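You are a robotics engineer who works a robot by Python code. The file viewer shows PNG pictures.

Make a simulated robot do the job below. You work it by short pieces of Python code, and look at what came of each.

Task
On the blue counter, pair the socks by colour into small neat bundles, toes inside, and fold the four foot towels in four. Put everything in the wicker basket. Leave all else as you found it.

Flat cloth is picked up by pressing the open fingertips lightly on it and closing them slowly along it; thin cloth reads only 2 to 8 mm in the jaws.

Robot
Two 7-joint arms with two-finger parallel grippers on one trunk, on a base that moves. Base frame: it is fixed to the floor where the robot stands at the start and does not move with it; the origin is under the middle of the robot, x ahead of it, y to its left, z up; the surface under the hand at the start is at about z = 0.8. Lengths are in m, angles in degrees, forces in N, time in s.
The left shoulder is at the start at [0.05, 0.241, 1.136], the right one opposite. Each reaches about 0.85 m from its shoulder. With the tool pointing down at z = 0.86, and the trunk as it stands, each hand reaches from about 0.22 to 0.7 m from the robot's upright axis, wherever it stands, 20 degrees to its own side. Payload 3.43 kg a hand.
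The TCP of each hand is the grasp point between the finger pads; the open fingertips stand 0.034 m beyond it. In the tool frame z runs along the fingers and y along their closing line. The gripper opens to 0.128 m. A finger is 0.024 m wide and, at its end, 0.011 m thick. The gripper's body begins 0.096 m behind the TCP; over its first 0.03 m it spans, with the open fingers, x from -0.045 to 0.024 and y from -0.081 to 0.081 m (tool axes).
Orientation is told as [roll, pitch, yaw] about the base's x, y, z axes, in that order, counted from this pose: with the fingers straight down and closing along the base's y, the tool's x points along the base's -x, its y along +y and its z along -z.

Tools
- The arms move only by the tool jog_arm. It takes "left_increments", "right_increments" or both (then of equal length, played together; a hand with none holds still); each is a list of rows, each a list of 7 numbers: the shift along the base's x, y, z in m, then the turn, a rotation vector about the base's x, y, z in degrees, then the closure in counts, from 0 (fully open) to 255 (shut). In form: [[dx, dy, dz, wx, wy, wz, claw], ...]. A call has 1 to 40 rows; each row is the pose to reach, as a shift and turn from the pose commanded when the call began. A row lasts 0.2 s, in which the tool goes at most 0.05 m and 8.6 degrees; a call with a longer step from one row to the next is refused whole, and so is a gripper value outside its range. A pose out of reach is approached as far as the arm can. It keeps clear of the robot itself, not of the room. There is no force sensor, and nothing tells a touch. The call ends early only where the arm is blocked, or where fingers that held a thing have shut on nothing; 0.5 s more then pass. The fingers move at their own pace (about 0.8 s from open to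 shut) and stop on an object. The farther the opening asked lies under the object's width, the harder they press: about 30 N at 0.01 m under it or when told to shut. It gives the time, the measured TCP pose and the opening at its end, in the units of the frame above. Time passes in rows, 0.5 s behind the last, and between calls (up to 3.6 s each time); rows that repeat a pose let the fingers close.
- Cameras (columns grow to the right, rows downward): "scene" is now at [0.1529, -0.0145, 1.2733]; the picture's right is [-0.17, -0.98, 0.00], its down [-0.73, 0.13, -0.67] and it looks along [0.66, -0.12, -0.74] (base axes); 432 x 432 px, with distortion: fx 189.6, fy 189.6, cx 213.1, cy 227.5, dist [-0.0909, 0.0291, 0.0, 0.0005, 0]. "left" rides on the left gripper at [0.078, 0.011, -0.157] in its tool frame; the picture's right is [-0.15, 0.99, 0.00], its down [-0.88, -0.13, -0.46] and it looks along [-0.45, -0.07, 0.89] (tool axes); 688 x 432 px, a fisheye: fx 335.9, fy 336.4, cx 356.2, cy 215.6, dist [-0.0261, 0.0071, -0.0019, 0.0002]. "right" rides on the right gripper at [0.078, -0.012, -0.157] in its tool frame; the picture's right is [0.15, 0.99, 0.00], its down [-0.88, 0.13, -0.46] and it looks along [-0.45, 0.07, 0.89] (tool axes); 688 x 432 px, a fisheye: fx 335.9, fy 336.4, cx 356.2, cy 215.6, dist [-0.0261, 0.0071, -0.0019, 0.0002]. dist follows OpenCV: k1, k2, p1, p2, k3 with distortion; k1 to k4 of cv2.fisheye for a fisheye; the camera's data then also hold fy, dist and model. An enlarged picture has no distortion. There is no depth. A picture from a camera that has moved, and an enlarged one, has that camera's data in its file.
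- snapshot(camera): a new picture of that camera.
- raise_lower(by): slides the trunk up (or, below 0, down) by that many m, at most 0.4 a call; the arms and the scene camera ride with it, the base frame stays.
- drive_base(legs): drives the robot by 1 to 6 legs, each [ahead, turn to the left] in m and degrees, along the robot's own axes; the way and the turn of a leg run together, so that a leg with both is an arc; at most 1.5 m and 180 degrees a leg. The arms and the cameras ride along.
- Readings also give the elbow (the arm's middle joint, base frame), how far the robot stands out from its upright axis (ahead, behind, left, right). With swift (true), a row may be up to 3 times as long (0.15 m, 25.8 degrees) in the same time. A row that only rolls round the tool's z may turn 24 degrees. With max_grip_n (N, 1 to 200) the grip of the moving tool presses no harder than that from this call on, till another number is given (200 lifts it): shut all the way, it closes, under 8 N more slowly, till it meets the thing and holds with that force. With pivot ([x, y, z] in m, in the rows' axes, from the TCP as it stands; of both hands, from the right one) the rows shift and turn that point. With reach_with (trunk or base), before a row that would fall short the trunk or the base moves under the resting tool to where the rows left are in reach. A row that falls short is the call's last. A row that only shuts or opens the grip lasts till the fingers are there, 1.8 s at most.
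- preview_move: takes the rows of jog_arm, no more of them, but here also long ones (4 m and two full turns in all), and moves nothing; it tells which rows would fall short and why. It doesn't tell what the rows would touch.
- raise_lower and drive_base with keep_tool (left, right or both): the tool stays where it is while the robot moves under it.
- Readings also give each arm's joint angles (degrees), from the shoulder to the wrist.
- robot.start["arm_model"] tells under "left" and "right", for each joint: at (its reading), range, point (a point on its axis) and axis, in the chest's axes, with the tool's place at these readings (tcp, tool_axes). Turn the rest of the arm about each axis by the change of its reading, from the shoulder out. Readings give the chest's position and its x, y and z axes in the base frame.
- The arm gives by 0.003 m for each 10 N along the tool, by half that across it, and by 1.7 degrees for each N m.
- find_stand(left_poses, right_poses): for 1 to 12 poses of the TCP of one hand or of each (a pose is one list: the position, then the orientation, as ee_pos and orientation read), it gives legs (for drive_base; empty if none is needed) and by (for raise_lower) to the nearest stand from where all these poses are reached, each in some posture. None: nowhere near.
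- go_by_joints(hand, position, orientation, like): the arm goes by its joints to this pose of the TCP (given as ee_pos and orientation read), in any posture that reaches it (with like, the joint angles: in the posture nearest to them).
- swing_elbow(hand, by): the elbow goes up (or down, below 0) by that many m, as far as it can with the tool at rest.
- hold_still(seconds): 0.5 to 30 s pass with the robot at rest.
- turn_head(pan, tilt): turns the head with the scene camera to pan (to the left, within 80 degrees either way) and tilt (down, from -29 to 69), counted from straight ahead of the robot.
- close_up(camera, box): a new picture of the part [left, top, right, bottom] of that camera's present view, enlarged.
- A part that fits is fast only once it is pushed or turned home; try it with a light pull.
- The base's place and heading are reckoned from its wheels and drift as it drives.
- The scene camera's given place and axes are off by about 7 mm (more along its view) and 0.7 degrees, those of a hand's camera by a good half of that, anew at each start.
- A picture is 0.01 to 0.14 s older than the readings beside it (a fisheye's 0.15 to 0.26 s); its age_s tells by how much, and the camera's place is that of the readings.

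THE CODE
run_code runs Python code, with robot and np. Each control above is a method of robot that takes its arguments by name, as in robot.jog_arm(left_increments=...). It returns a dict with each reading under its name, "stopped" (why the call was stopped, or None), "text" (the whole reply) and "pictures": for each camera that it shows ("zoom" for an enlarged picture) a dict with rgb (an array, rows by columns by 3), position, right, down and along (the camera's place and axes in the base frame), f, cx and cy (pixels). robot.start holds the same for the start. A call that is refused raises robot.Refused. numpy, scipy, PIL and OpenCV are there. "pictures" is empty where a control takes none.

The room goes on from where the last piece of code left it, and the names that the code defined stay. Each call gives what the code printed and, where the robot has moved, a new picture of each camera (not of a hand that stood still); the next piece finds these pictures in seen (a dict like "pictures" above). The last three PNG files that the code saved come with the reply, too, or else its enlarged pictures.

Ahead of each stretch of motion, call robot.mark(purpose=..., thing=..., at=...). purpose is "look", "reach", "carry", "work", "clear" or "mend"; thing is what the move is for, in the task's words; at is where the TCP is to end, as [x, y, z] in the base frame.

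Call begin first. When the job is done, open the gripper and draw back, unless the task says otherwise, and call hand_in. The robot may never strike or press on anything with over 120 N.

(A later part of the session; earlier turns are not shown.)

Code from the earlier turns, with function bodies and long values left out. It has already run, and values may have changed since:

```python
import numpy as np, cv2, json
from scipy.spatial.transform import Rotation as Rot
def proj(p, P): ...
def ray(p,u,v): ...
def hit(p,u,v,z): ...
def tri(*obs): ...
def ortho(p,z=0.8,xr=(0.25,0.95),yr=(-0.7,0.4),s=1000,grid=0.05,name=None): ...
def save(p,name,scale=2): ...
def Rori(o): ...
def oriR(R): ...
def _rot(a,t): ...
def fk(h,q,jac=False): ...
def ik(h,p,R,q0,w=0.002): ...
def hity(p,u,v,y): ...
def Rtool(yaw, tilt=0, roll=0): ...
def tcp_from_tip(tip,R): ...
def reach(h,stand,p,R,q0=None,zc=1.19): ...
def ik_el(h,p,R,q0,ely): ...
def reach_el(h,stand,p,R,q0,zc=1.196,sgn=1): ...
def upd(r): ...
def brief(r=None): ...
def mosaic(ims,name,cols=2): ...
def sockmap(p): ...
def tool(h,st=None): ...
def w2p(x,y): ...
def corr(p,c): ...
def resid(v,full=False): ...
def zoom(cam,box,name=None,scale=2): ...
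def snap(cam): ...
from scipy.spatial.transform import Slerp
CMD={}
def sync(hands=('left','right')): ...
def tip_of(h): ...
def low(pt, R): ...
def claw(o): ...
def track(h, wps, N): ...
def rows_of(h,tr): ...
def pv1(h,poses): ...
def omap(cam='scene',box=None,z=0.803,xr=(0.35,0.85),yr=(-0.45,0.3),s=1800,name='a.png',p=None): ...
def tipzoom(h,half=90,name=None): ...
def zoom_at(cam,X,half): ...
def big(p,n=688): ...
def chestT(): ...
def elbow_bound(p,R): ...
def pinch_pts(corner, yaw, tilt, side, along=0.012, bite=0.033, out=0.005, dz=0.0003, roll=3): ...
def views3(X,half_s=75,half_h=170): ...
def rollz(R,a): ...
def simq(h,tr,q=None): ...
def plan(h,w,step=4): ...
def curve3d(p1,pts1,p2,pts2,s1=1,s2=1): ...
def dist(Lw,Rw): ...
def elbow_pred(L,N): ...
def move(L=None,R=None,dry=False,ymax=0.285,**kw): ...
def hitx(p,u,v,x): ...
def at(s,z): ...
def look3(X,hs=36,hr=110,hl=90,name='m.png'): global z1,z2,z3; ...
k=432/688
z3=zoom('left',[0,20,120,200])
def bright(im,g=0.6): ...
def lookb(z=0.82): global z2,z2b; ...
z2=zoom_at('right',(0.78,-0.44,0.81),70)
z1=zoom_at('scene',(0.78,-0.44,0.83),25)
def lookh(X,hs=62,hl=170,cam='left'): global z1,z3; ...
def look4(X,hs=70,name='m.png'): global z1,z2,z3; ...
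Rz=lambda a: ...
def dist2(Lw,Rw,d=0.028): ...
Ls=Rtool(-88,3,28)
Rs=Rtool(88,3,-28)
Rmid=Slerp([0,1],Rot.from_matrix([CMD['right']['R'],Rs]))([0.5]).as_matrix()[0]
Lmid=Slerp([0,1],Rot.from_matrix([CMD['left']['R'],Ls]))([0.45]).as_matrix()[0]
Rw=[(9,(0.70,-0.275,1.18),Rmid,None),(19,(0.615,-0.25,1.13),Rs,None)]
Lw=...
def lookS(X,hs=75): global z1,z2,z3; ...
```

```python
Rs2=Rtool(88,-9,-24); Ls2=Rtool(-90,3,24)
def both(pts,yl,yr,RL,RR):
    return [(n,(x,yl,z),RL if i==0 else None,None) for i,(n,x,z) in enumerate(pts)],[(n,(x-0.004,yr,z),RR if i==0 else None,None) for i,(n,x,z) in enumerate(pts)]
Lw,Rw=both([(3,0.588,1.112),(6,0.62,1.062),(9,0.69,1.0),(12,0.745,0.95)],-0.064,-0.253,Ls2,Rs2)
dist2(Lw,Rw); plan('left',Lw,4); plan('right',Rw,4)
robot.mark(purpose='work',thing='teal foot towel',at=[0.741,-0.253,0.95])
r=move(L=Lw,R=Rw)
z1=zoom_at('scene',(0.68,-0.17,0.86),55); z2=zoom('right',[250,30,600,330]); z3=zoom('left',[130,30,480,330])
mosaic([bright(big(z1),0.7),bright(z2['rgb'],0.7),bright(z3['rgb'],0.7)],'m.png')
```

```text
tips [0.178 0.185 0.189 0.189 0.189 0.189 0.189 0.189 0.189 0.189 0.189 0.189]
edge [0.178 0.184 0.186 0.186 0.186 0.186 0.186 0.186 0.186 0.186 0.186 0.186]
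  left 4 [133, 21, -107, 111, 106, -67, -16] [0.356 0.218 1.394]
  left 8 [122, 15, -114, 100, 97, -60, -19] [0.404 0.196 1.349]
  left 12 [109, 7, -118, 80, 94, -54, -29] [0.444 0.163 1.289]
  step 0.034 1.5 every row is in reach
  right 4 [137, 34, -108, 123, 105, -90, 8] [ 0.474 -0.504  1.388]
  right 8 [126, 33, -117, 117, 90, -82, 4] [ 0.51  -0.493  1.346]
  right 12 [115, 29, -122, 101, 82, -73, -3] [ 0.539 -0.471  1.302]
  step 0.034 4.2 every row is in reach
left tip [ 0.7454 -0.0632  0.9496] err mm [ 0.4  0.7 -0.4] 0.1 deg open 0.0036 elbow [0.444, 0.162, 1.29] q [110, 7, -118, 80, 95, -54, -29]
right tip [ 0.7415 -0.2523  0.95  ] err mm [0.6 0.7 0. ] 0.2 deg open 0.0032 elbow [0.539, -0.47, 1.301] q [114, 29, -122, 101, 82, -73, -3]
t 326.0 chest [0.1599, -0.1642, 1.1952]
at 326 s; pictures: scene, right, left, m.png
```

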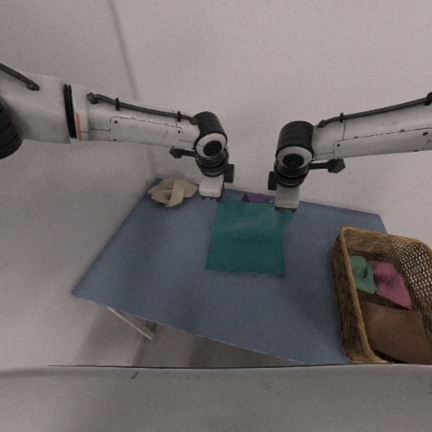

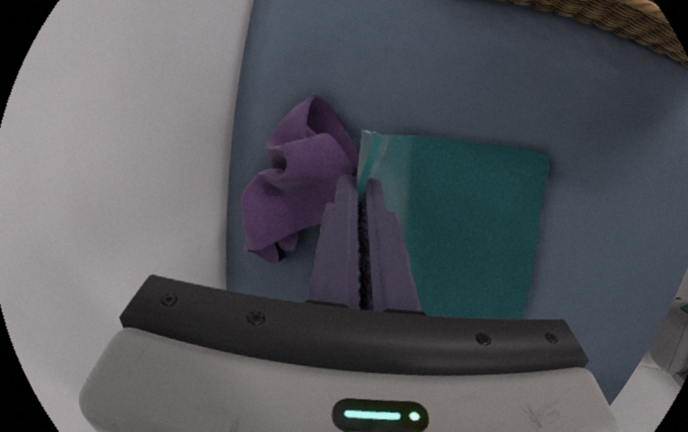

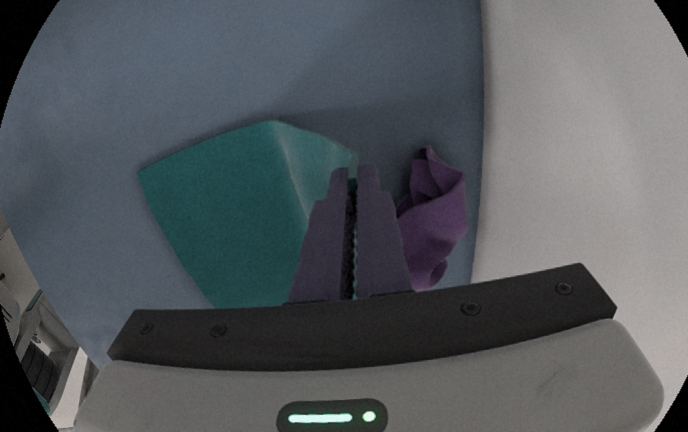

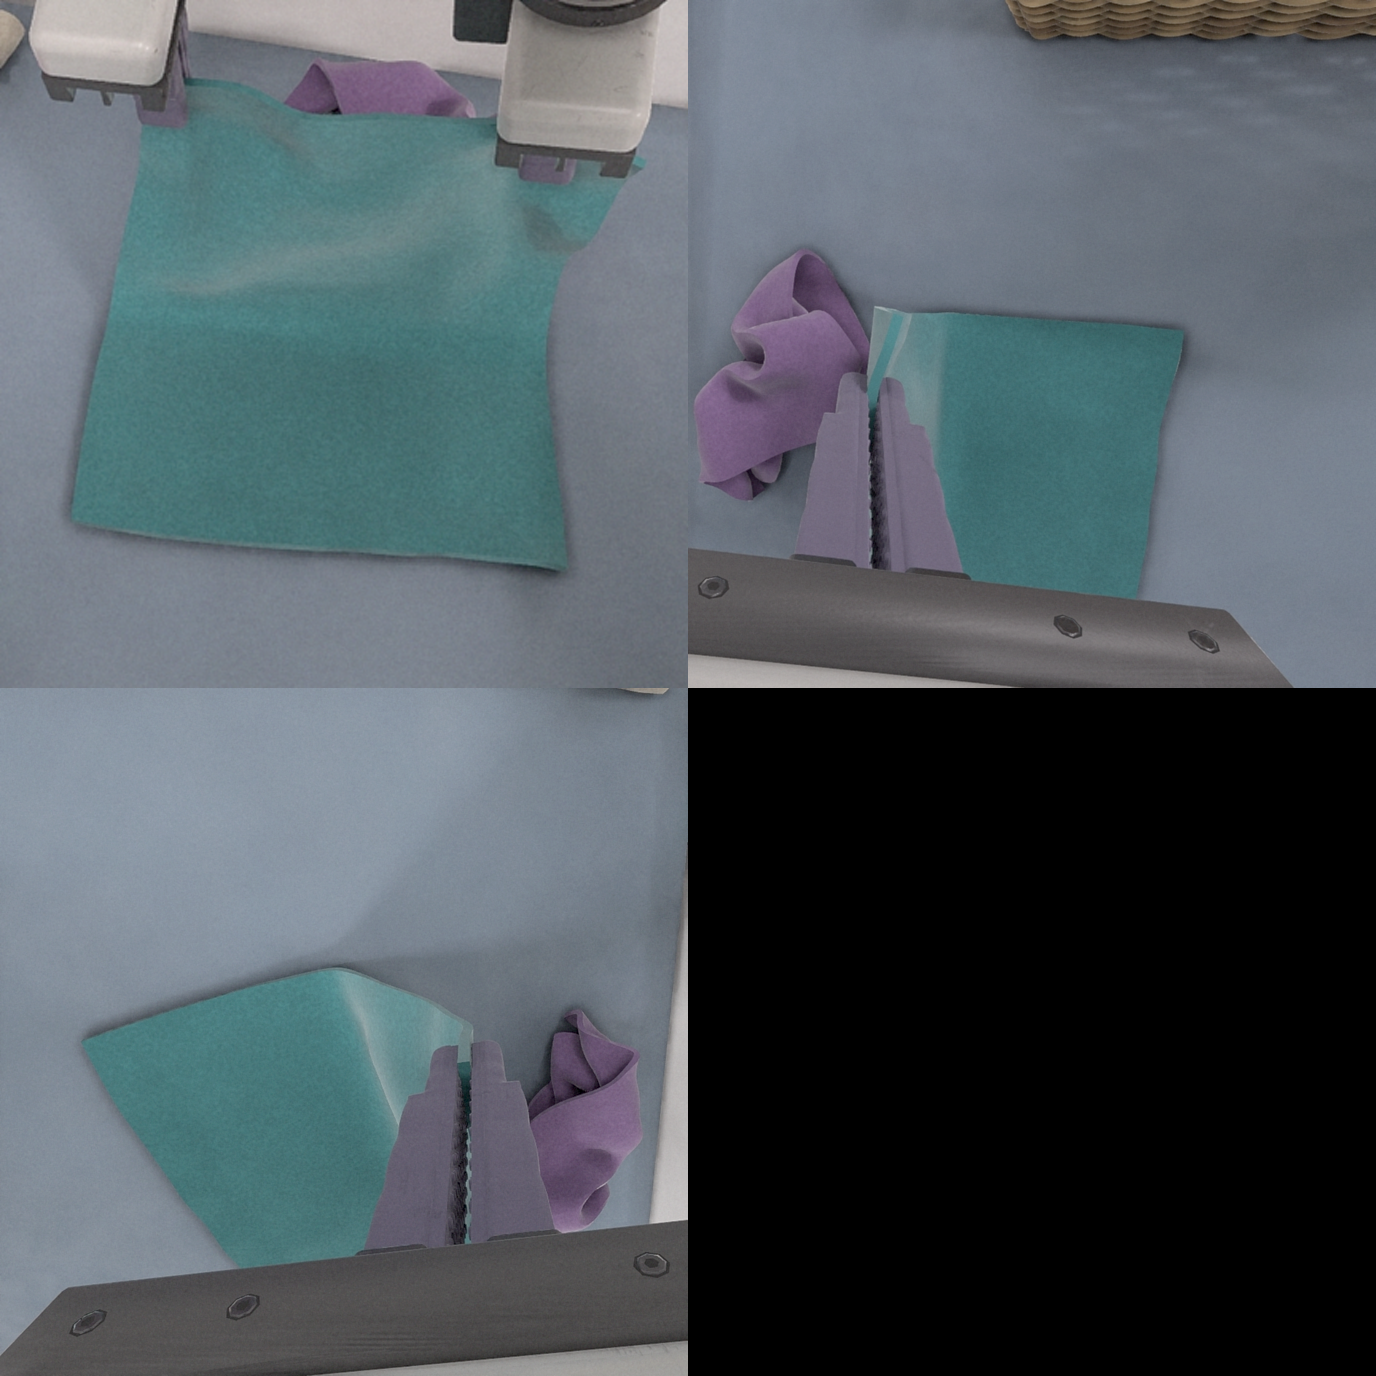

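```python
cl,e=tri((z1,72*k,519*k),(z3,83,1041-688)); print('left',cl,e)
cr,e=tri((z1,566*k,570*k),(z2,1184-688,331)); print('right',cr,e)
print(hit(z3,335,968-688,0.81),hit(z2,940-688,312,0.81),np.linalg.norm(cl-cr))
print('top right corner',tri((z1,646*k,160*k),(z2,905-688,312)))
print('mid near edge',hit(z1,300*k,545*k,0.804),hit(z1,450*k,555*k,0.804))
```

```text
left [ 0.58139787 -0.04667606  0.80256743] [0.001638396155053712, 0.0016383961550537841]
right [ 0.60299715 -0.29609593  0.80446908] [0.0017004987456699485, 0.0017004987456698617]
[ 0.72109557 -0.03704922  0.81      ] [ 0.74830545 -0.28607271  0.81      ] 0.25036058178934223
top right corner (array([ 0.72304458, -0.29111726,  0.97313888]), [0.0006076755372606744, 0.0006076755372605817])
mid near edge [ 0.58997587 -0.1655643   0.804     ] [ 0.5994541  -0.24060965  0.804     ]
at 326 s; pictures: none, as the robot has not moved
```

```python
Le=Rtool(-85,3,45); Re=Rtool(95,-12,-45)
Lw=[(3,(0.69,-0.058,0.925),None,None),(6,(0.637,-0.058,0.878),Le,None),(9,(0.611,-0.059,0.824),None,None)]
Rw=[(3,(0.70,-0.251,0.925),None,None),(6,(0.653,-0.252,0.878),Re,None),(9,(0.629,-0.254,0.826),None,None)]
Lw[0]=(3,Lw[0][1],Rtool(-87,3,35),None); Rw[0]=(3,Rw[0][1],Rtool(92,-10,-35),None)
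dist2(Lw,Rw); plan('left',Lw,3); plan('right',Rw,3)
robot.mark(purpose='work',thing='teal foot towel',at=[0.629,-0.254,0.826])
r=move(L=Lw,R=Rw)
z1=zoom_at('scene',(0.66,-0.17,0.82),55); z2=zoom('right',[220,50,500,330]); z3=zoom('left',[220,50,500,330])
mosaic([bright(big(z1),0.7),bright(z2['rgb'],0.7),bright(z3['rgb'],0.7)],'m.png')
```

```text
tips [0.19  0.192 0.193 0.194 0.194 0.195 0.195 0.196 0.196]
edge [0.187 0.188 0.19  0.19  0.19  0.19  0.191 0.191 0.191]
  left 3 [115, 10, -126, 105, 65, -50, 10] [0.431 0.176 1.313]
  left 6 [106, 7, -131, 119, 36, -66, 38] [0.45  0.165 1.268]
  left 9 [97, 4, -135, 118, 27, -71, 45] [0.461 0.153 1.222]
  step 0.027 3.8 every row is in reach
  right 3 [114, 28, -127, 119, 62, -75, 19] [ 0.541 -0.467  1.298]
  right 6 [104, 20, -134, 129, 43, -87, 43] [ 0.561 -0.422  1.255]
  right 9 [96, 16, -138, 127, 36, -90, 49] [ 0.569 -0.4    1.21 ]
  step 0.026 3.9 every row is in reach
left tip [ 0.611  -0.0579  0.8244] err mm [0.1 1.2 0.5] 0.3 deg open 0.0036 elbow [0.455, 0.177, 1.198] q [93, 9, -131, 118, 26, -73, 38]
right tip [ 0.6292 -0.2525  0.8268] err mm [0.2 1.4 0.9] 0.3 deg open 0.0032 elbow [0.568, -0.42, 1.191] q [92, 20, -133, 126, 34, -93, 44]
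t 328.7 chest [0.16, -0.1641, 1.1952]
at 329 s; pictures: scene, right, left, m.png
```

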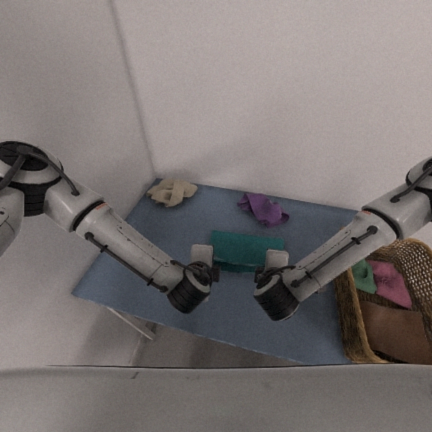

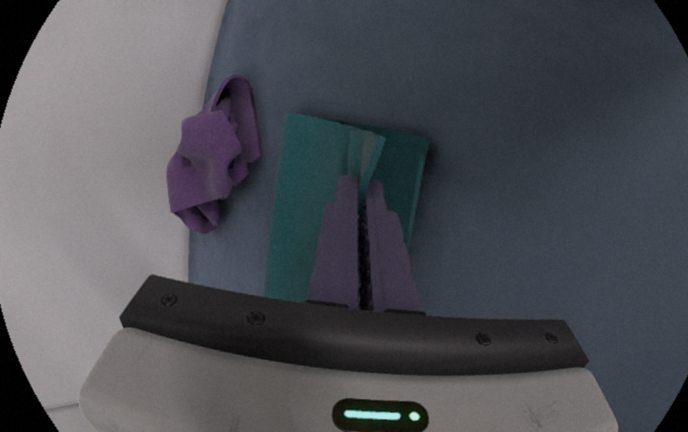

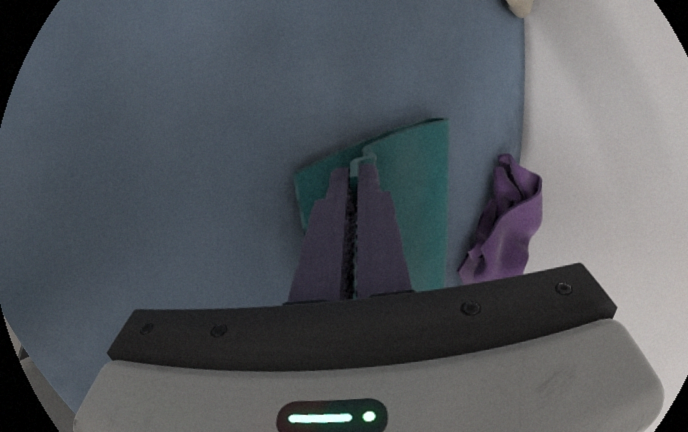

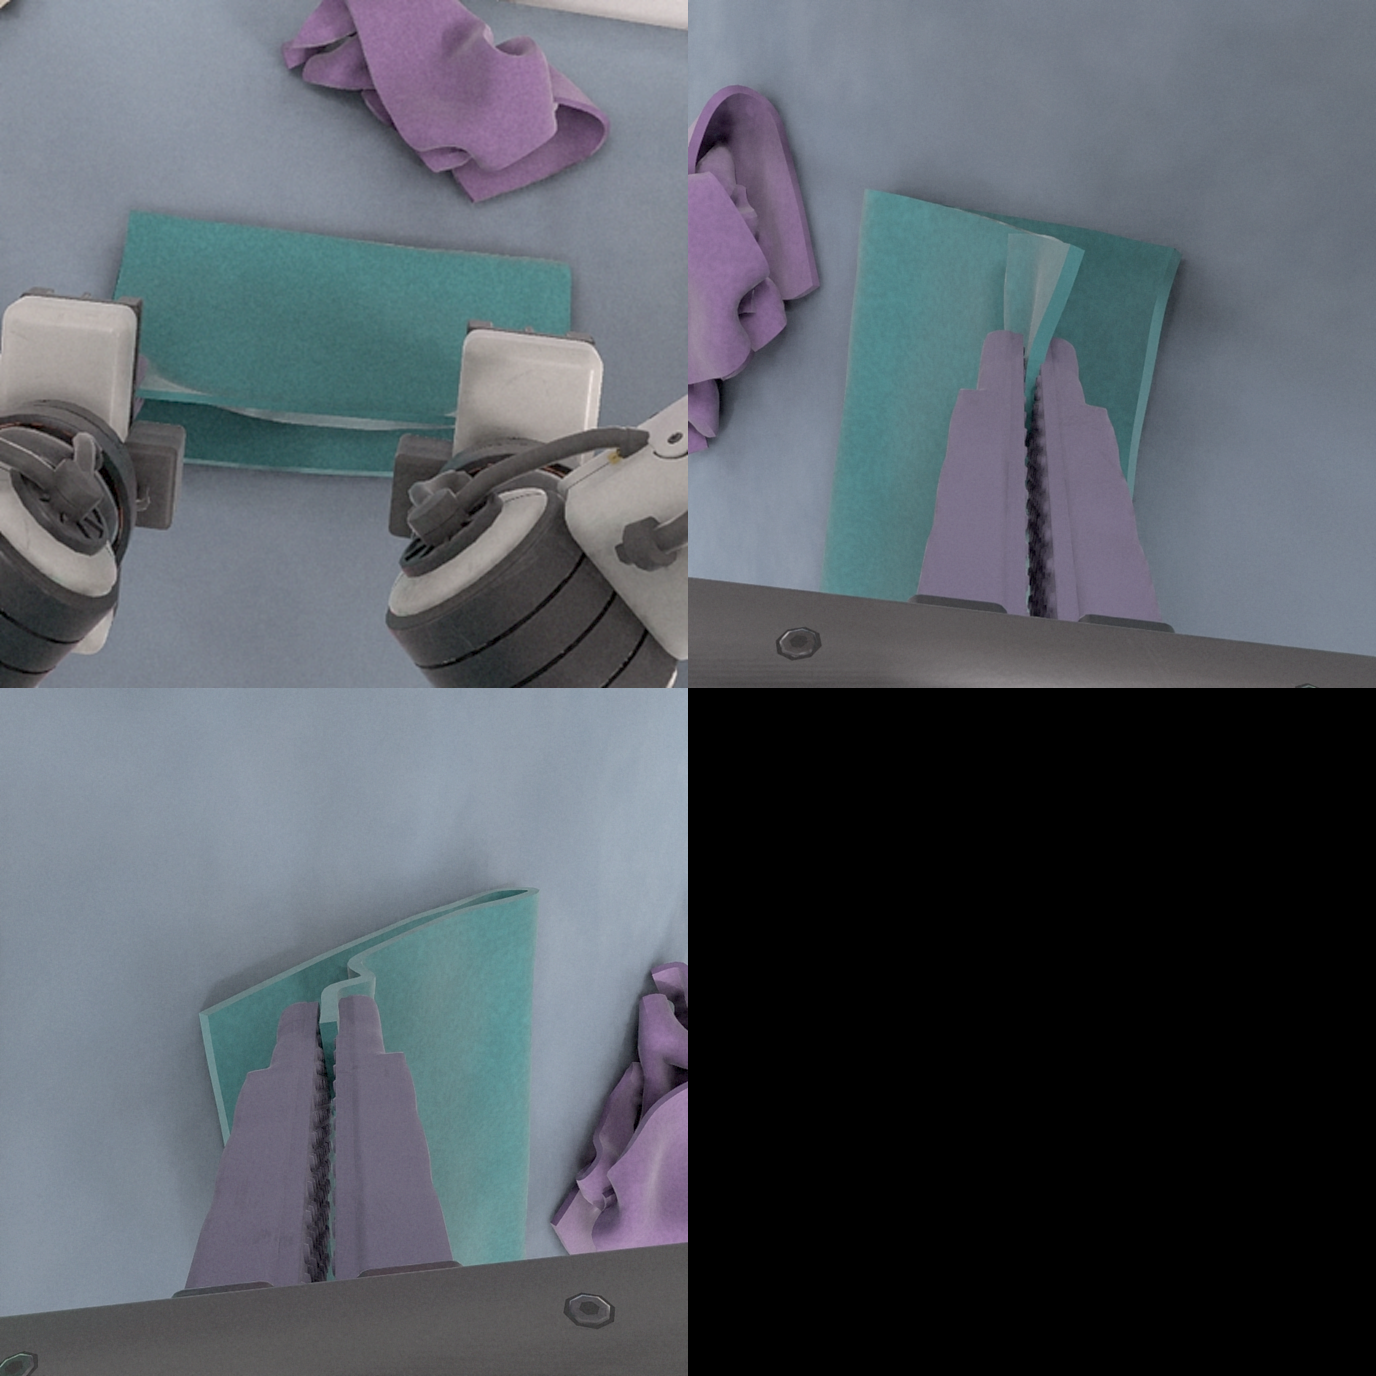

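```python
print('L corner',hit(z3,202,1014-688,0.804),'L crease',hit(z3,538,890-688,0.808))
print('R corner',hit(z2,1178-688,249,0.806),'R crease',hit(z2,866-688,190,0.81))
print('R top corner',hit(z2,1083-688,251,0.84),hit(z2,1083-688,251,0.85))
```

```text
L corner [ 0.58018966 -0.04393032  0.804     ] L crease [ 0.74743386 -0.04116424  0.808     ]
R corner [ 0.60150844 -0.29569392  0.806     ] R crease [ 0.74237172 -0.28674355  0.81      ]
R top corner [ 0.60756084 -0.29108482  0.84      ] [ 0.59998322 -0.29203976  0.85      ]
at 329 s; pictures: none, as the robot has not moved
```

```python
print(tri((z1,130*k,211*k),(z3,537,889-688)),tri((z1,571*k,267*k),(z2,866-688,190)))
```

```text
(array([ 0.72914939, -0.03810377,  0.81705246]), [0.00163611697268984, 0.0016361169726896562]) (array([ 0.73034927, -0.28972059,  0.82134697]), [0.0030438161497407207, 0.003043816149740864])
at 329 s; pictures: none, as the robot has not moved
```

```python
z2b=zoom('right',[275,90,435,190]); z3b=zoom('left',[290,100,460,200])
mosaic([bright(z2b['rgb'],0.55),bright(z3b['rgb'],0.6)],'m.png'); print(z2b['position'],z3b['position'])
for z in(0.805,0.81,0.815,0.82): print(z,hit(z1,571*k,267*k,z).round(3),hit(z2,866-688,190,z).round(3),hit(z1,130*k,211*k,z).round(3),hit(z3,537,889-688,z).round(3))
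```

```text
[ 0.50024156 -0.30460939  0.98162662] [0.4812568  0.01832165 0.96458565]
0.805 [ 0.747 -0.297  0.805] [ 0.749 -0.286  0.805] [ 0.738 -0.037  0.805] [ 0.752 -0.042  0.805]
0.81 [ 0.743 -0.296  0.81 ] [ 0.742 -0.287  0.81 ] [ 0.733 -0.038  0.81 ] [ 0.743 -0.04   0.81 ]
0.815 [ 0.739 -0.294  0.815] [ 0.735 -0.287  0.815] [ 0.729 -0.039  0.815] [ 0.735 -0.038  0.815]
0.82 [ 0.734 -0.293  0.82 ] [ 0.728 -0.288  0.82 ] [ 0.725 -0.04   0.82 ] [ 0.726 -0.036  0.82 ]
at 329 s; pictures: m.png
```

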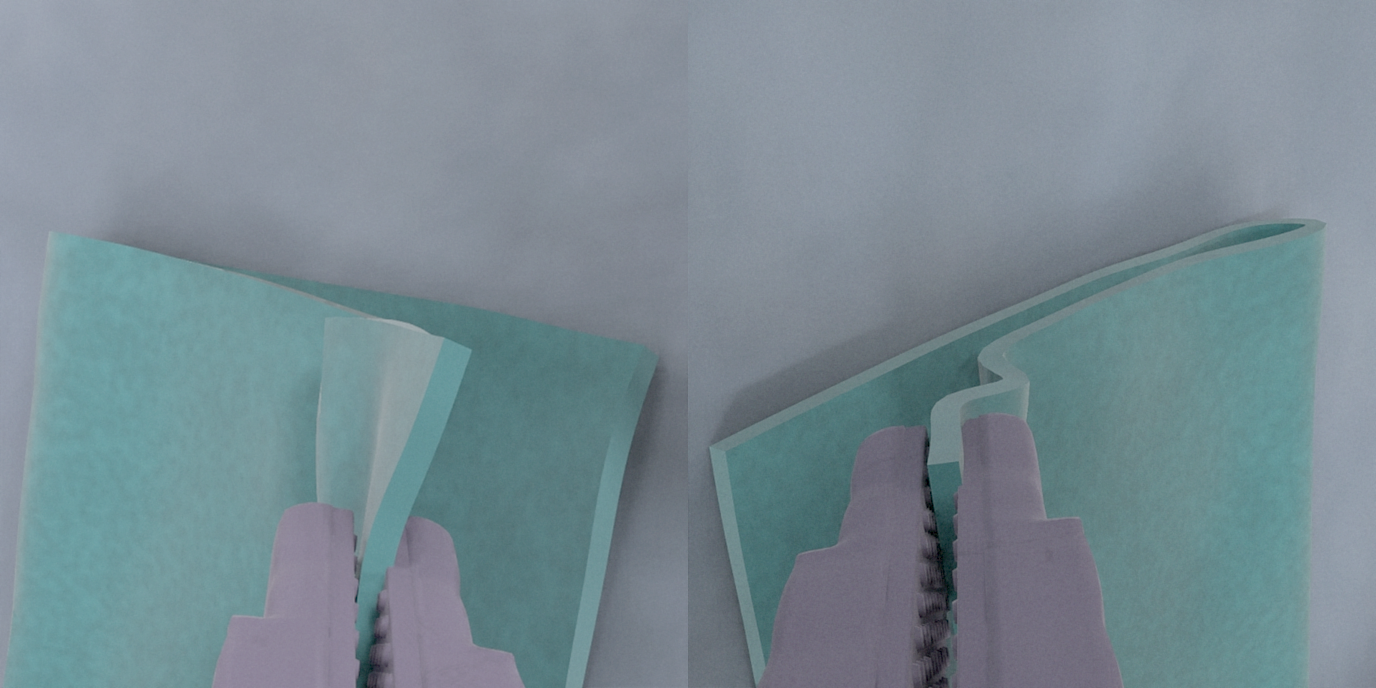

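```python
Lw=[(4,(0.675,-0.054,0.89),None,None),(6,(0.645,-0.056,0.868),None,None),(9,(0.610,-0.059,0.825),None,None)]
Rw=[(4,(0.705,-0.247,0.89),None,None),(6,(0.672,-0.250,0.868),None,None),(9,(0.630,-0.254,0.826),None,None)]
dist2(Lw,Rw)
robot.mark(purpose='work',thing='teal foot towel',at=[0.63,-0.254,0.826])
r=move(L=Lw,R=Rw)
z1=zoom_at('scene',(0.66,-0.17,0.82),55);z2b=zoom('right',[265,90,435,190]); z3b=zoom('left',[290,100,470,200])
mosaic([bright(z2b['rgb'],0.55),bright(z3b['rgb'],0.6),bright(big(z1))],'m.png')
```

```text
tips [0.196 0.195 0.195 0.195 0.196 0.196 0.196 0.196 0.196]
edge [0.191 0.191 0.191 0.191 0.191 0.192 0.192 0.192 0.192]
left tip [ 0.6098 -0.0582  0.8252] err mm [-0.2  0.8  0.1] 0.3 deg open 0.0036 elbow [0.455, 0.176, 1.197] q [93, 9, -130, 119, 25, -74, 38]
right tip [ 0.6299 -0.2532  0.826 ] err mm [-0.2  0.7 -0.1] 0.2 deg open 0.0032 elbow [0.566, -0.431, 1.177] q [89, 22, -131, 126, 32, -95, 42]
t 331.0 chest [0.16, -0.1642, 1.1949]
at 331 s; pictures: scene, m.png
```

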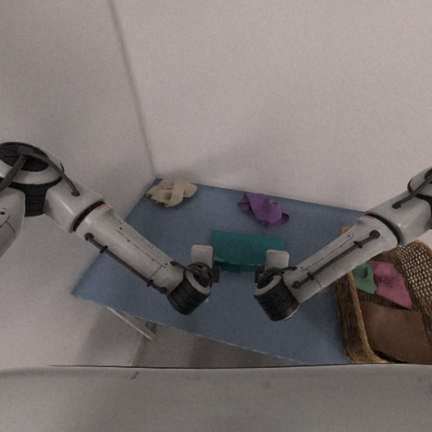

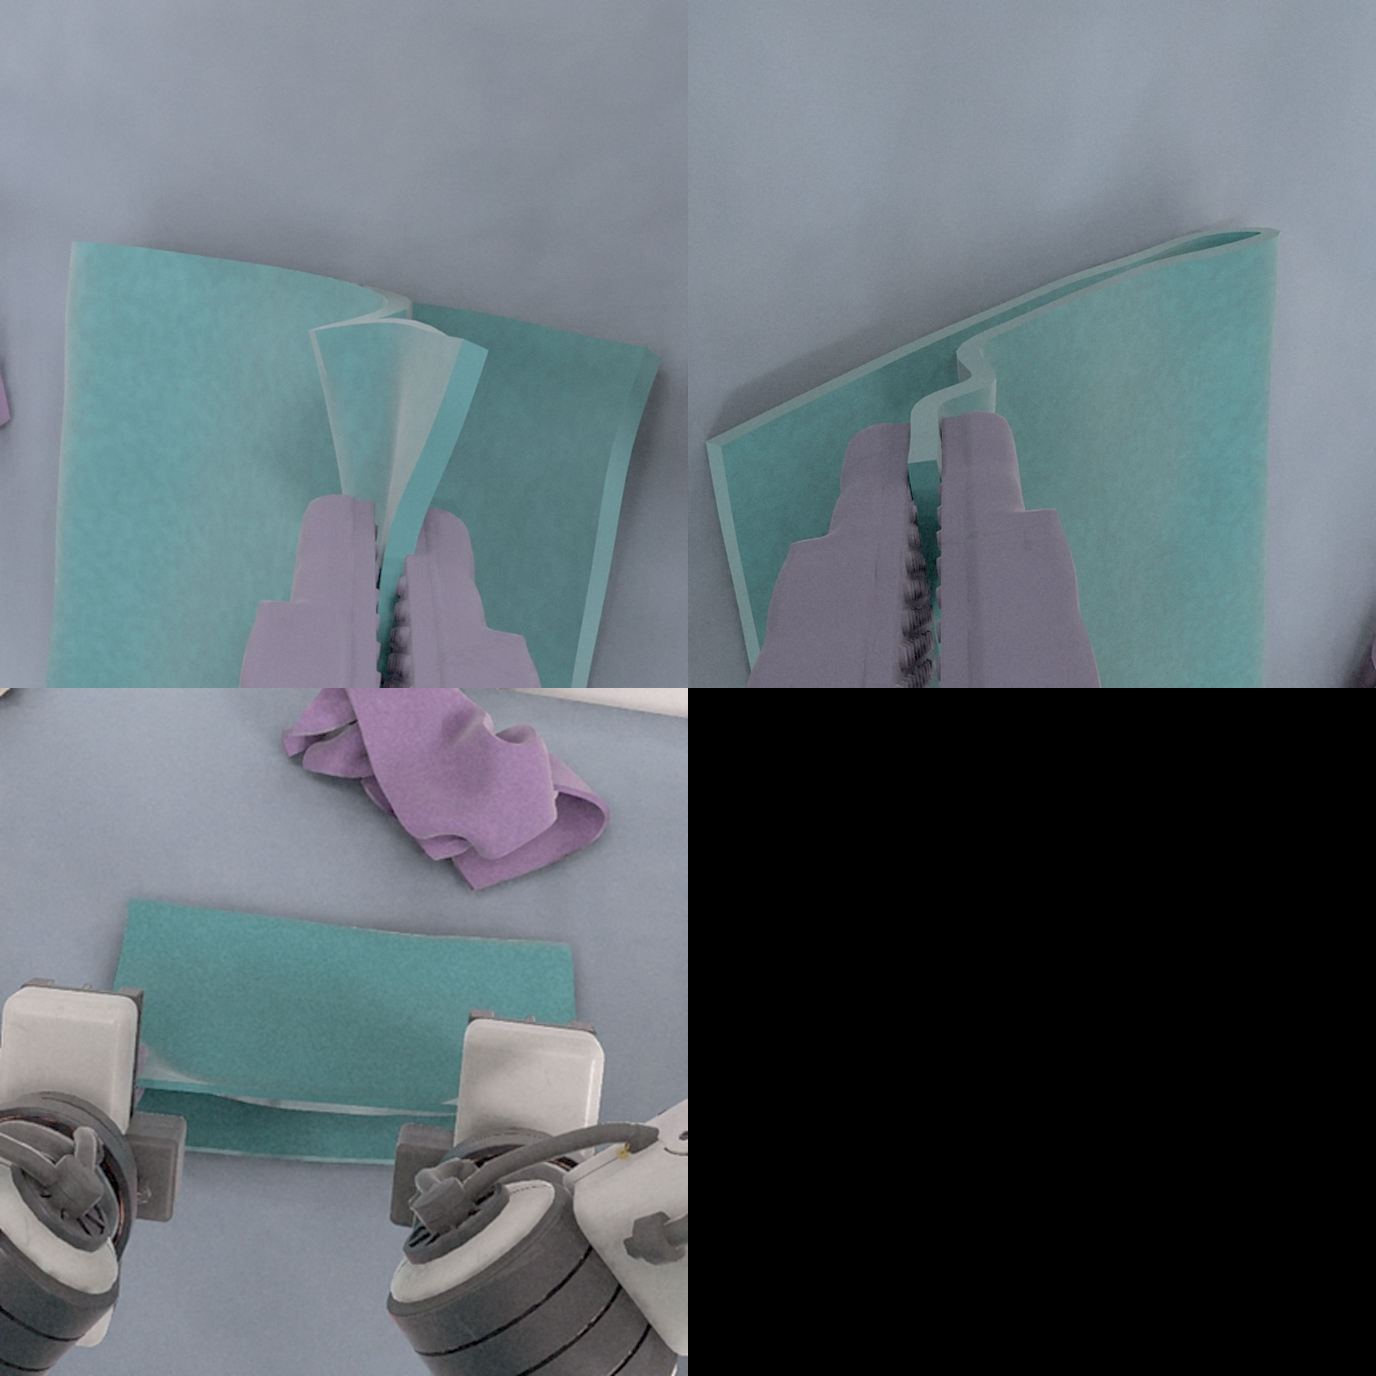

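```python
Lw=[(2,(0.608,-0.059,0.826),None,0.018),(5,(0.572,-0.061,0.83),None,None),(8,(0.59,-0.02,0.90),Rtool(-75,3,28),0.03),(13,(0.66,0.10,0.97),Rtool(-45,8,5),0.05)]
Rw=[(2,(0.628,-0.254,0.827),None,0.018),(5,(0.592,-0.257,0.831),None,None),(9,(0.605,-0.24,0.89),Rtool(72,-5,-28),0.03),(18,(0.655,-0.075,0.885),Rtool(4,5,-5),0.041)]
plan('left',Lw,3); plan('right',Rw,3); move(L=Lw,R=Rw,dry=True)
```

```text
left 3 [93, 8, -130, 121, 25, -76, 39] [0.456 0.175 1.196]
  left 6 [96, 11, -126, 125, 35, -77, 38] [0.452 0.186 1.214]
  left 9 [108, 25, -115, 118, 71, -67, 17] [0.407 0.251 1.278]
  left 12 [110, 34, -110, 96, 96, -71, -3] [0.375 0.29  1.278]
  left 13 [109, 34, -109, 90, 101, -73, -4] [0.378 0.288 1.274]
  step 0.042 7.4 every row is in reach
  right 3 [89, 22, -131, 128, 32, -97, 43] [ 0.566 -0.428  1.174]
  right 6 [89, 23, -125, 132, 39, -99, 45] [ 0.566 -0.433  1.177]
  right 9 [94, 28, -108, 124, 65, -95, 39] [ 0.561 -0.459  1.211]
  right 12 [91, 21, -101, 108, 72, -95, 51] [ 0.568 -0.422  1.196]
  right 15 [88, 11, -96, 87, 77, -94, 63] [ 0.568 -0.364  1.181]
  right 18 [85, 7, -91, 77, 80, -91, 77] [ 0.565 -0.346  1.169]
  step 0.027 7.7 every row is in reach
left elbow y bound 0.300, predicted+margin 0.300 at row 12, hand ext 0.188
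left rows 18 max step 0.042 m 7.4 deg
right rows 18 max step 0.027 m 7.7 deg
preview: every row is in reach
at 331 s; pictures: scene
```

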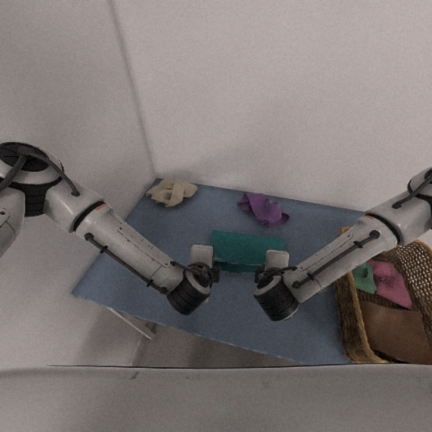

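```python
Lw=[(2,(0.608,-0.059,0.826),None,0.018),(5,(0.572,-0.061,0.83),None,None),(8,(0.61,-0.04,0.90),Rtool(-75,3,30),0.03),(14,(0.735,0.10,0.98),Rtool(-40,10,8),0.05)]
plan('left',Lw,3)
robot.mark(purpose='clear',thing='teal foot towel',at=[0.655,-0.075,0.885])
r=move(L=Lw,R=Rw)
z1=zoom_at('scene',(0.66,-0.17,0.82),55); z2=zoom('right',[60,20,460,300]); z3=zoom_at('left',(0.66,-0.17,0.82),130)
o=ortho(z2,0.808,(0.54,0.80),(-0.34,0.0),2000,0.02)
mosaic([bright(big(z1),0.7),bright(z2['rgb'],0.7),bright(cv2.resize(z3['rgb'],(688,688)),0.7),bright(cv2.copyMakeBorder(o,0,688-o.shape[0],0,688-o.shape[1],0),0.7)],'m.png')
```

```text
left 3 [93, 8, -130, 121, 25, -76, 39] [0.456 0.175 1.196]
  left 6 [95, 10, -125, 124, 35, -77, 38] [0.453 0.182 1.212]
  left 9 [106, 19, -114, 112, 68, -69, 18] [0.426 0.223 1.269]
  left 12 [106, 26, -108, 88, 90, -70, -2] [0.406 0.256 1.269]
  left 14 [104, 24, -105, 71, 99, -75, -7] [0.413 0.248 1.262]
  step 0.047 6.6 every row is in reach
left tip [0.7346 0.101  0.9802] err mm [-0.5  1.2  0.1] 0.5 deg open 0.0493 elbow [0.412, 0.25, 1.262] q [104, 25, -105, 72, 99, -74, -7]
right tip [ 0.6551 -0.0742  0.8855] err mm [0.2 0.8 0.5] 0.1 deg open 0.041 elbow [0.565, -0.346, 1.166] q [85, 7, -90, 76, 79, -92, 77]
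t 335.6 chest [0.16, -0.1642, 1.1954]
at 336 s; pictures: scene, right, left, m.png
```

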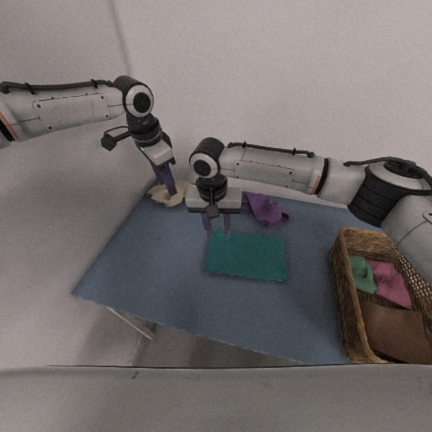

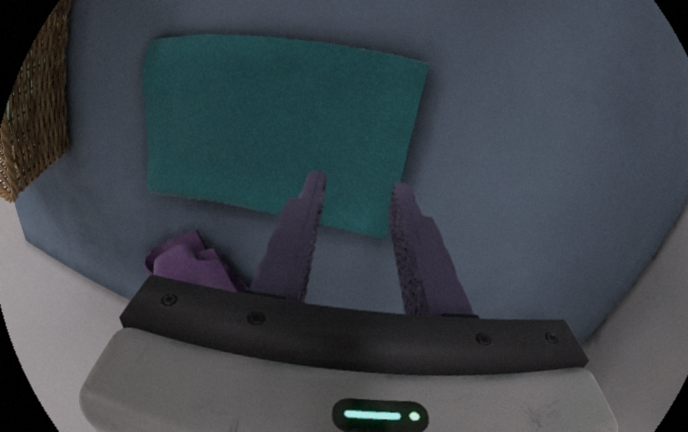

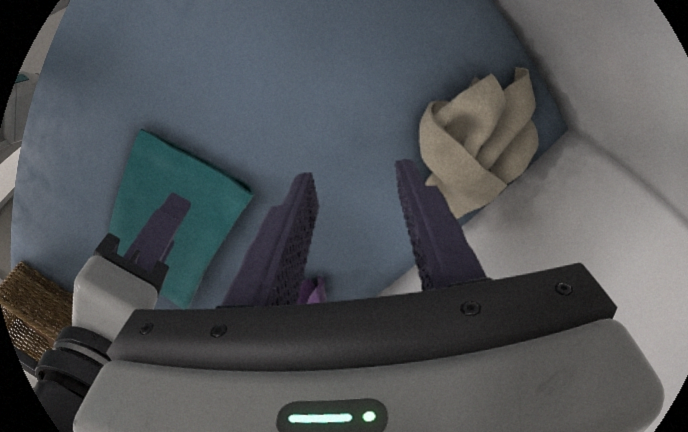

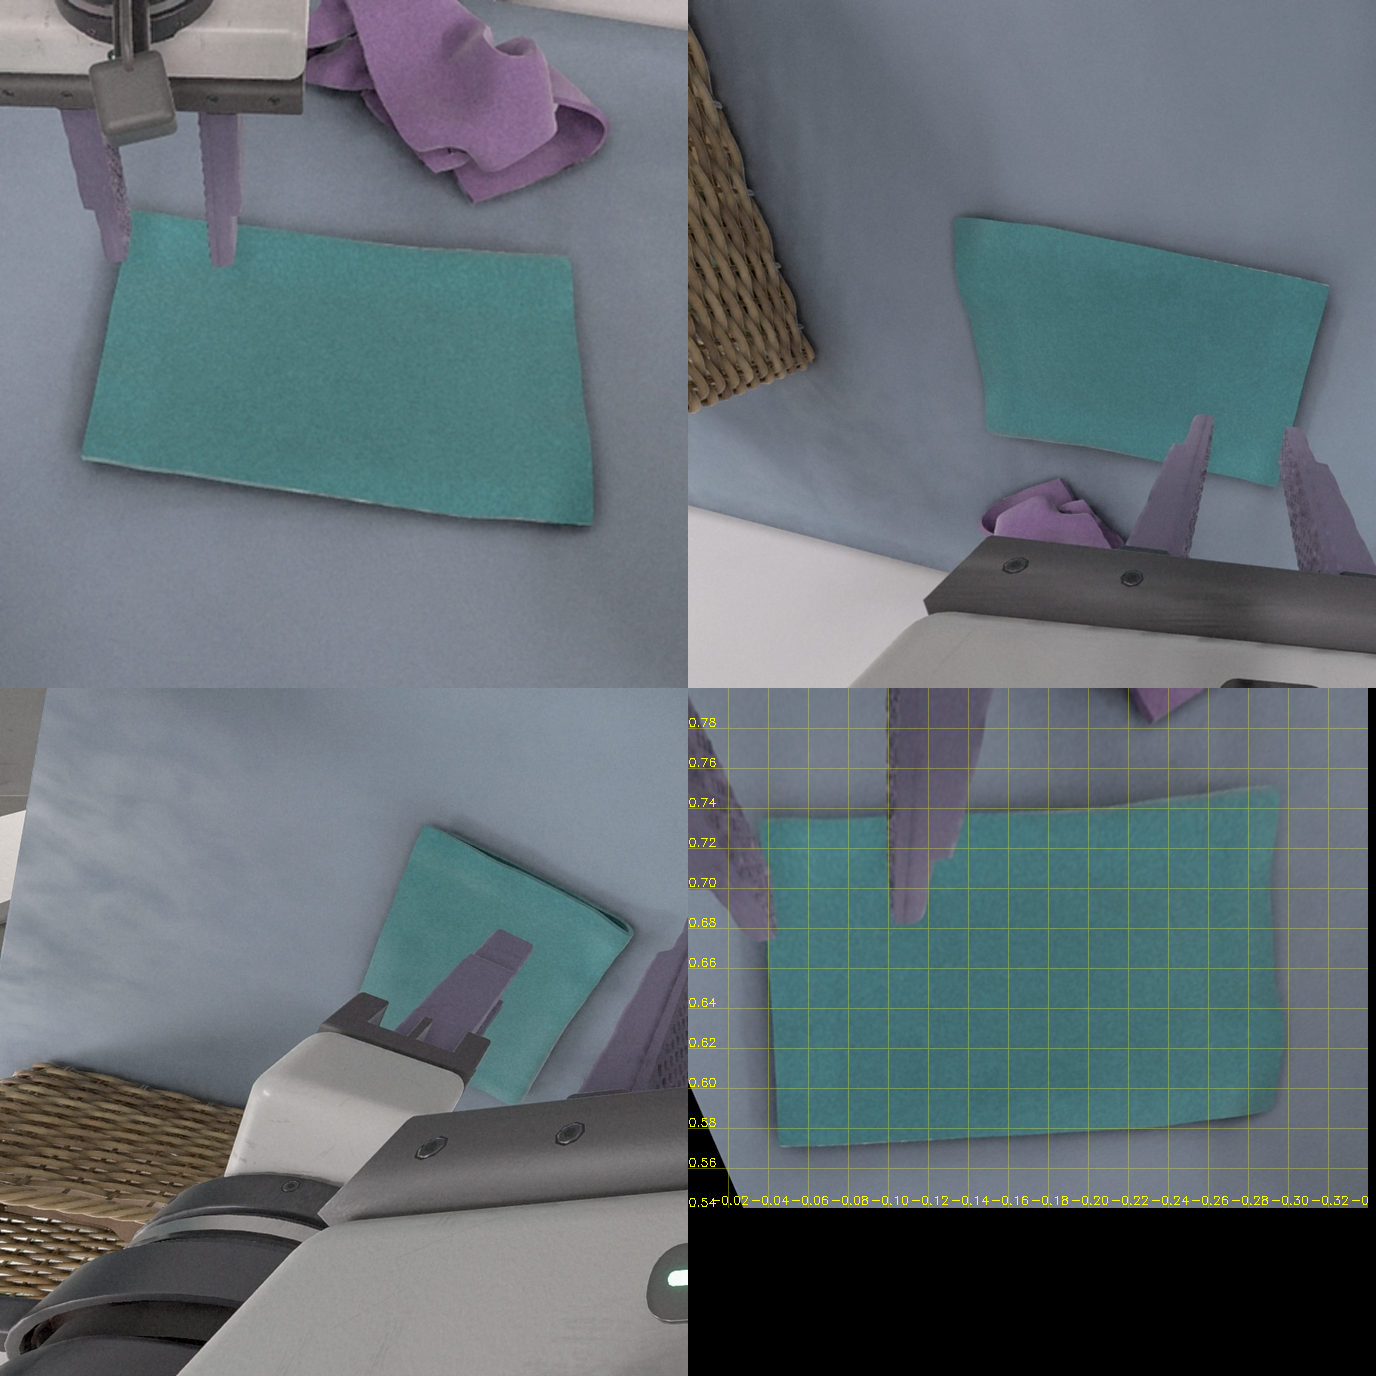

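```python
c0,c1,Rg,op=pinch_pts((0.655,-0.0405),3,5,+1,along=0.0,bite=0.037,out=0.007,dz=0.002,roll=5)
print(c0,c1,op)
robot.mark(purpose='reach',thing='teal foot towel',at=list(map(float,c0)))
w=[(2,c0+[0,0,0.03],Rg,op),(4,c0,None,None),(5,None,None,None),(11,c1,None,0.0),(13,None,None,None)]
r=move(R=w)
look3((0.66,-0.08,0.81),30,110,70)
```

```text
[ 0.66269229 -0.05506461  0.80260307] [ 0.66368667 -0.07403858  0.80260307] 0.044
right tip [ 0.6638 -0.0715  0.8056] err mm [0.1 2.4 3. ] 0.2 deg open 0.009 elbow [0.5559, -0.334, 1.127] q [78, 5, -95, 69, 74, -84, 75]
t 338.5 chest [0.1596, -0.1641, 1.1958]
at 339 s; pictures: scene, right, m.png
```

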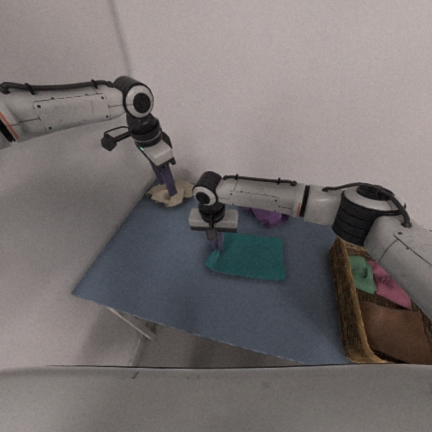

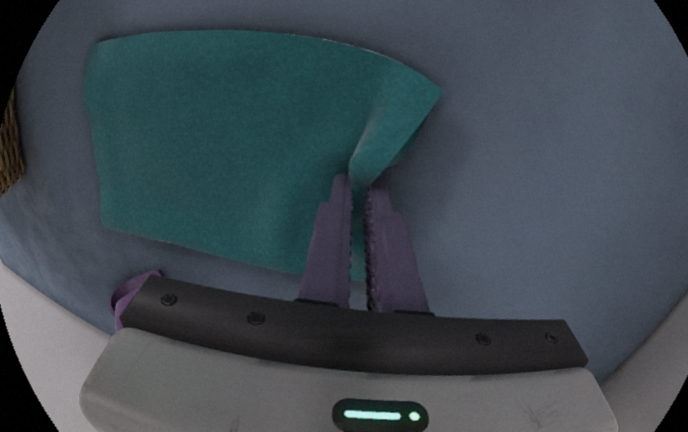

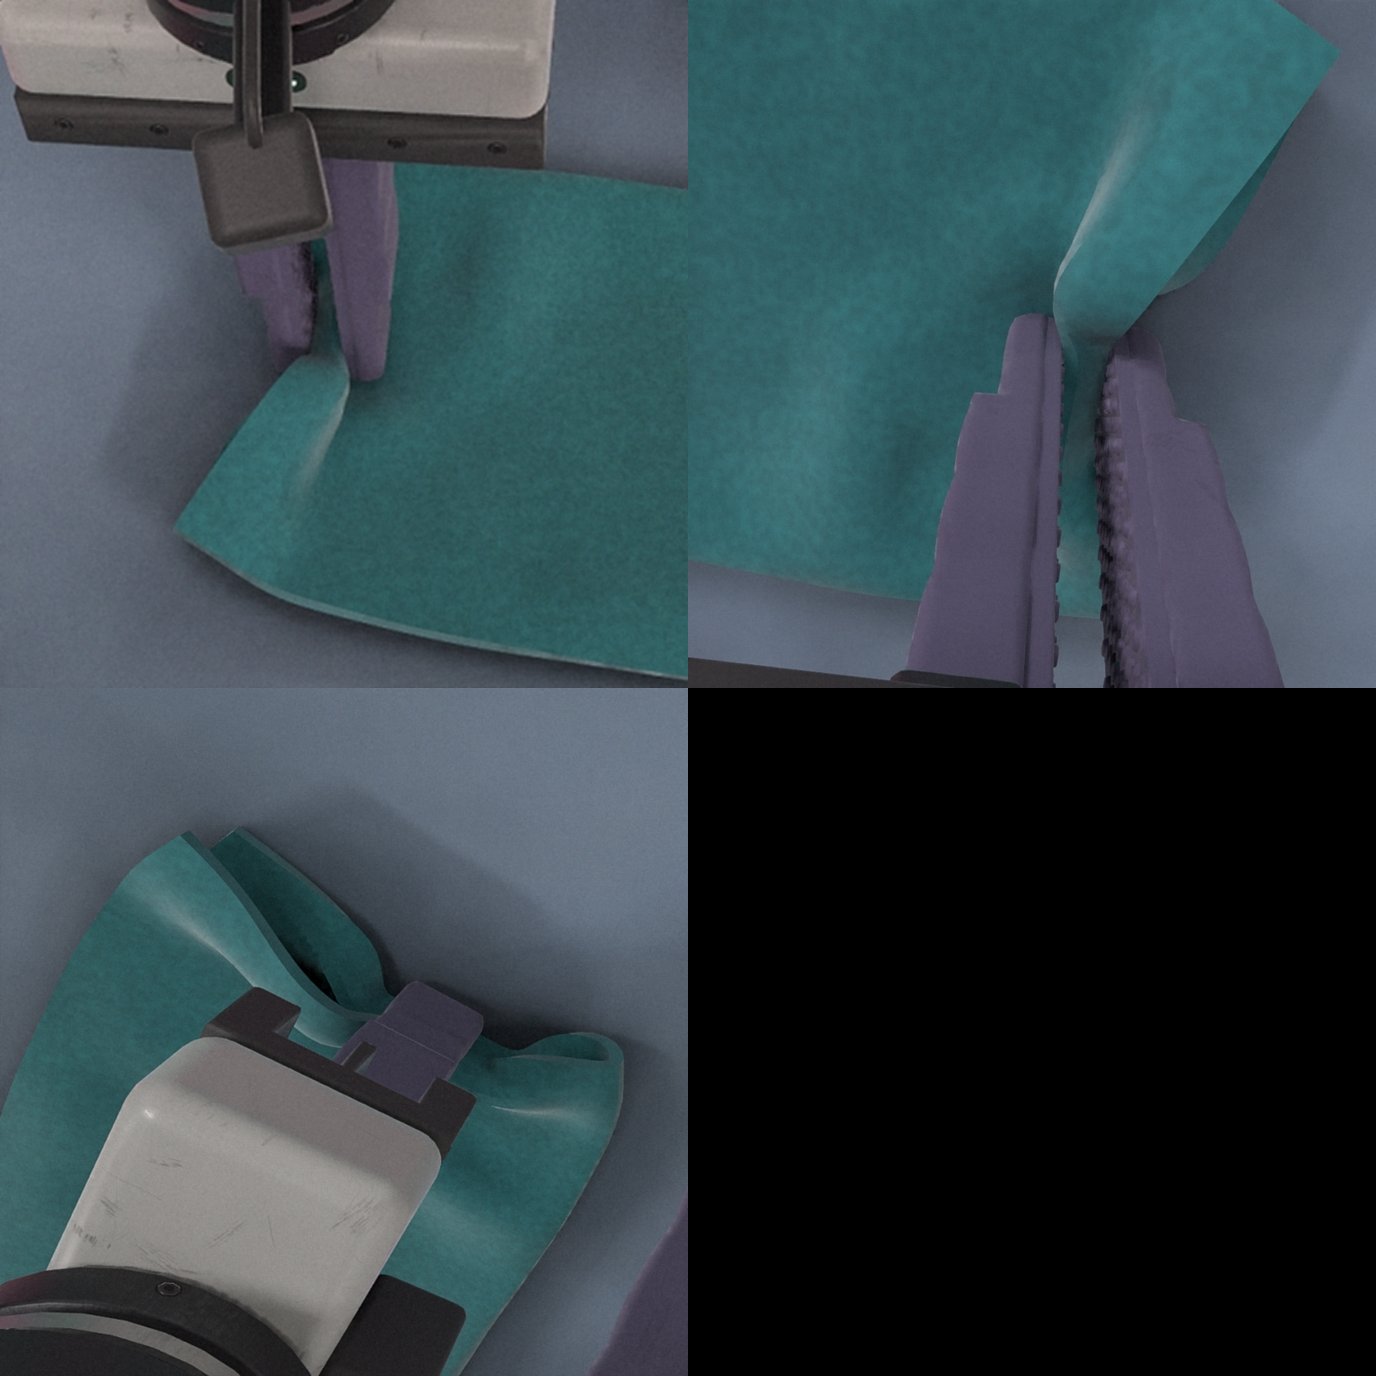

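```python
robot.mark(purpose='work',thing='teal foot towel',at=[0.671,-0.175,0.89])
w=[(3,(0.665,-0.092,0.853),Rtool(3,5,3),None),(7,(0.671,-0.175,0.892),Rtool(3,5,18),None)]
r=move(R=w)
look3((0.67,-0.17,0.84),36,130,70)
```

```text
right tip [ 0.6712 -0.1746  0.8923] err mm [0.2 0.5 0.3] 0.2 deg open 0.0083 elbow [0.53, -0.533, 1.146] q [77, 43, -82, 101, 83, -73, 67]
t 340.4 chest [0.16, -0.1641, 1.1961]
at 341 s; pictures: scene, right, m.png
```

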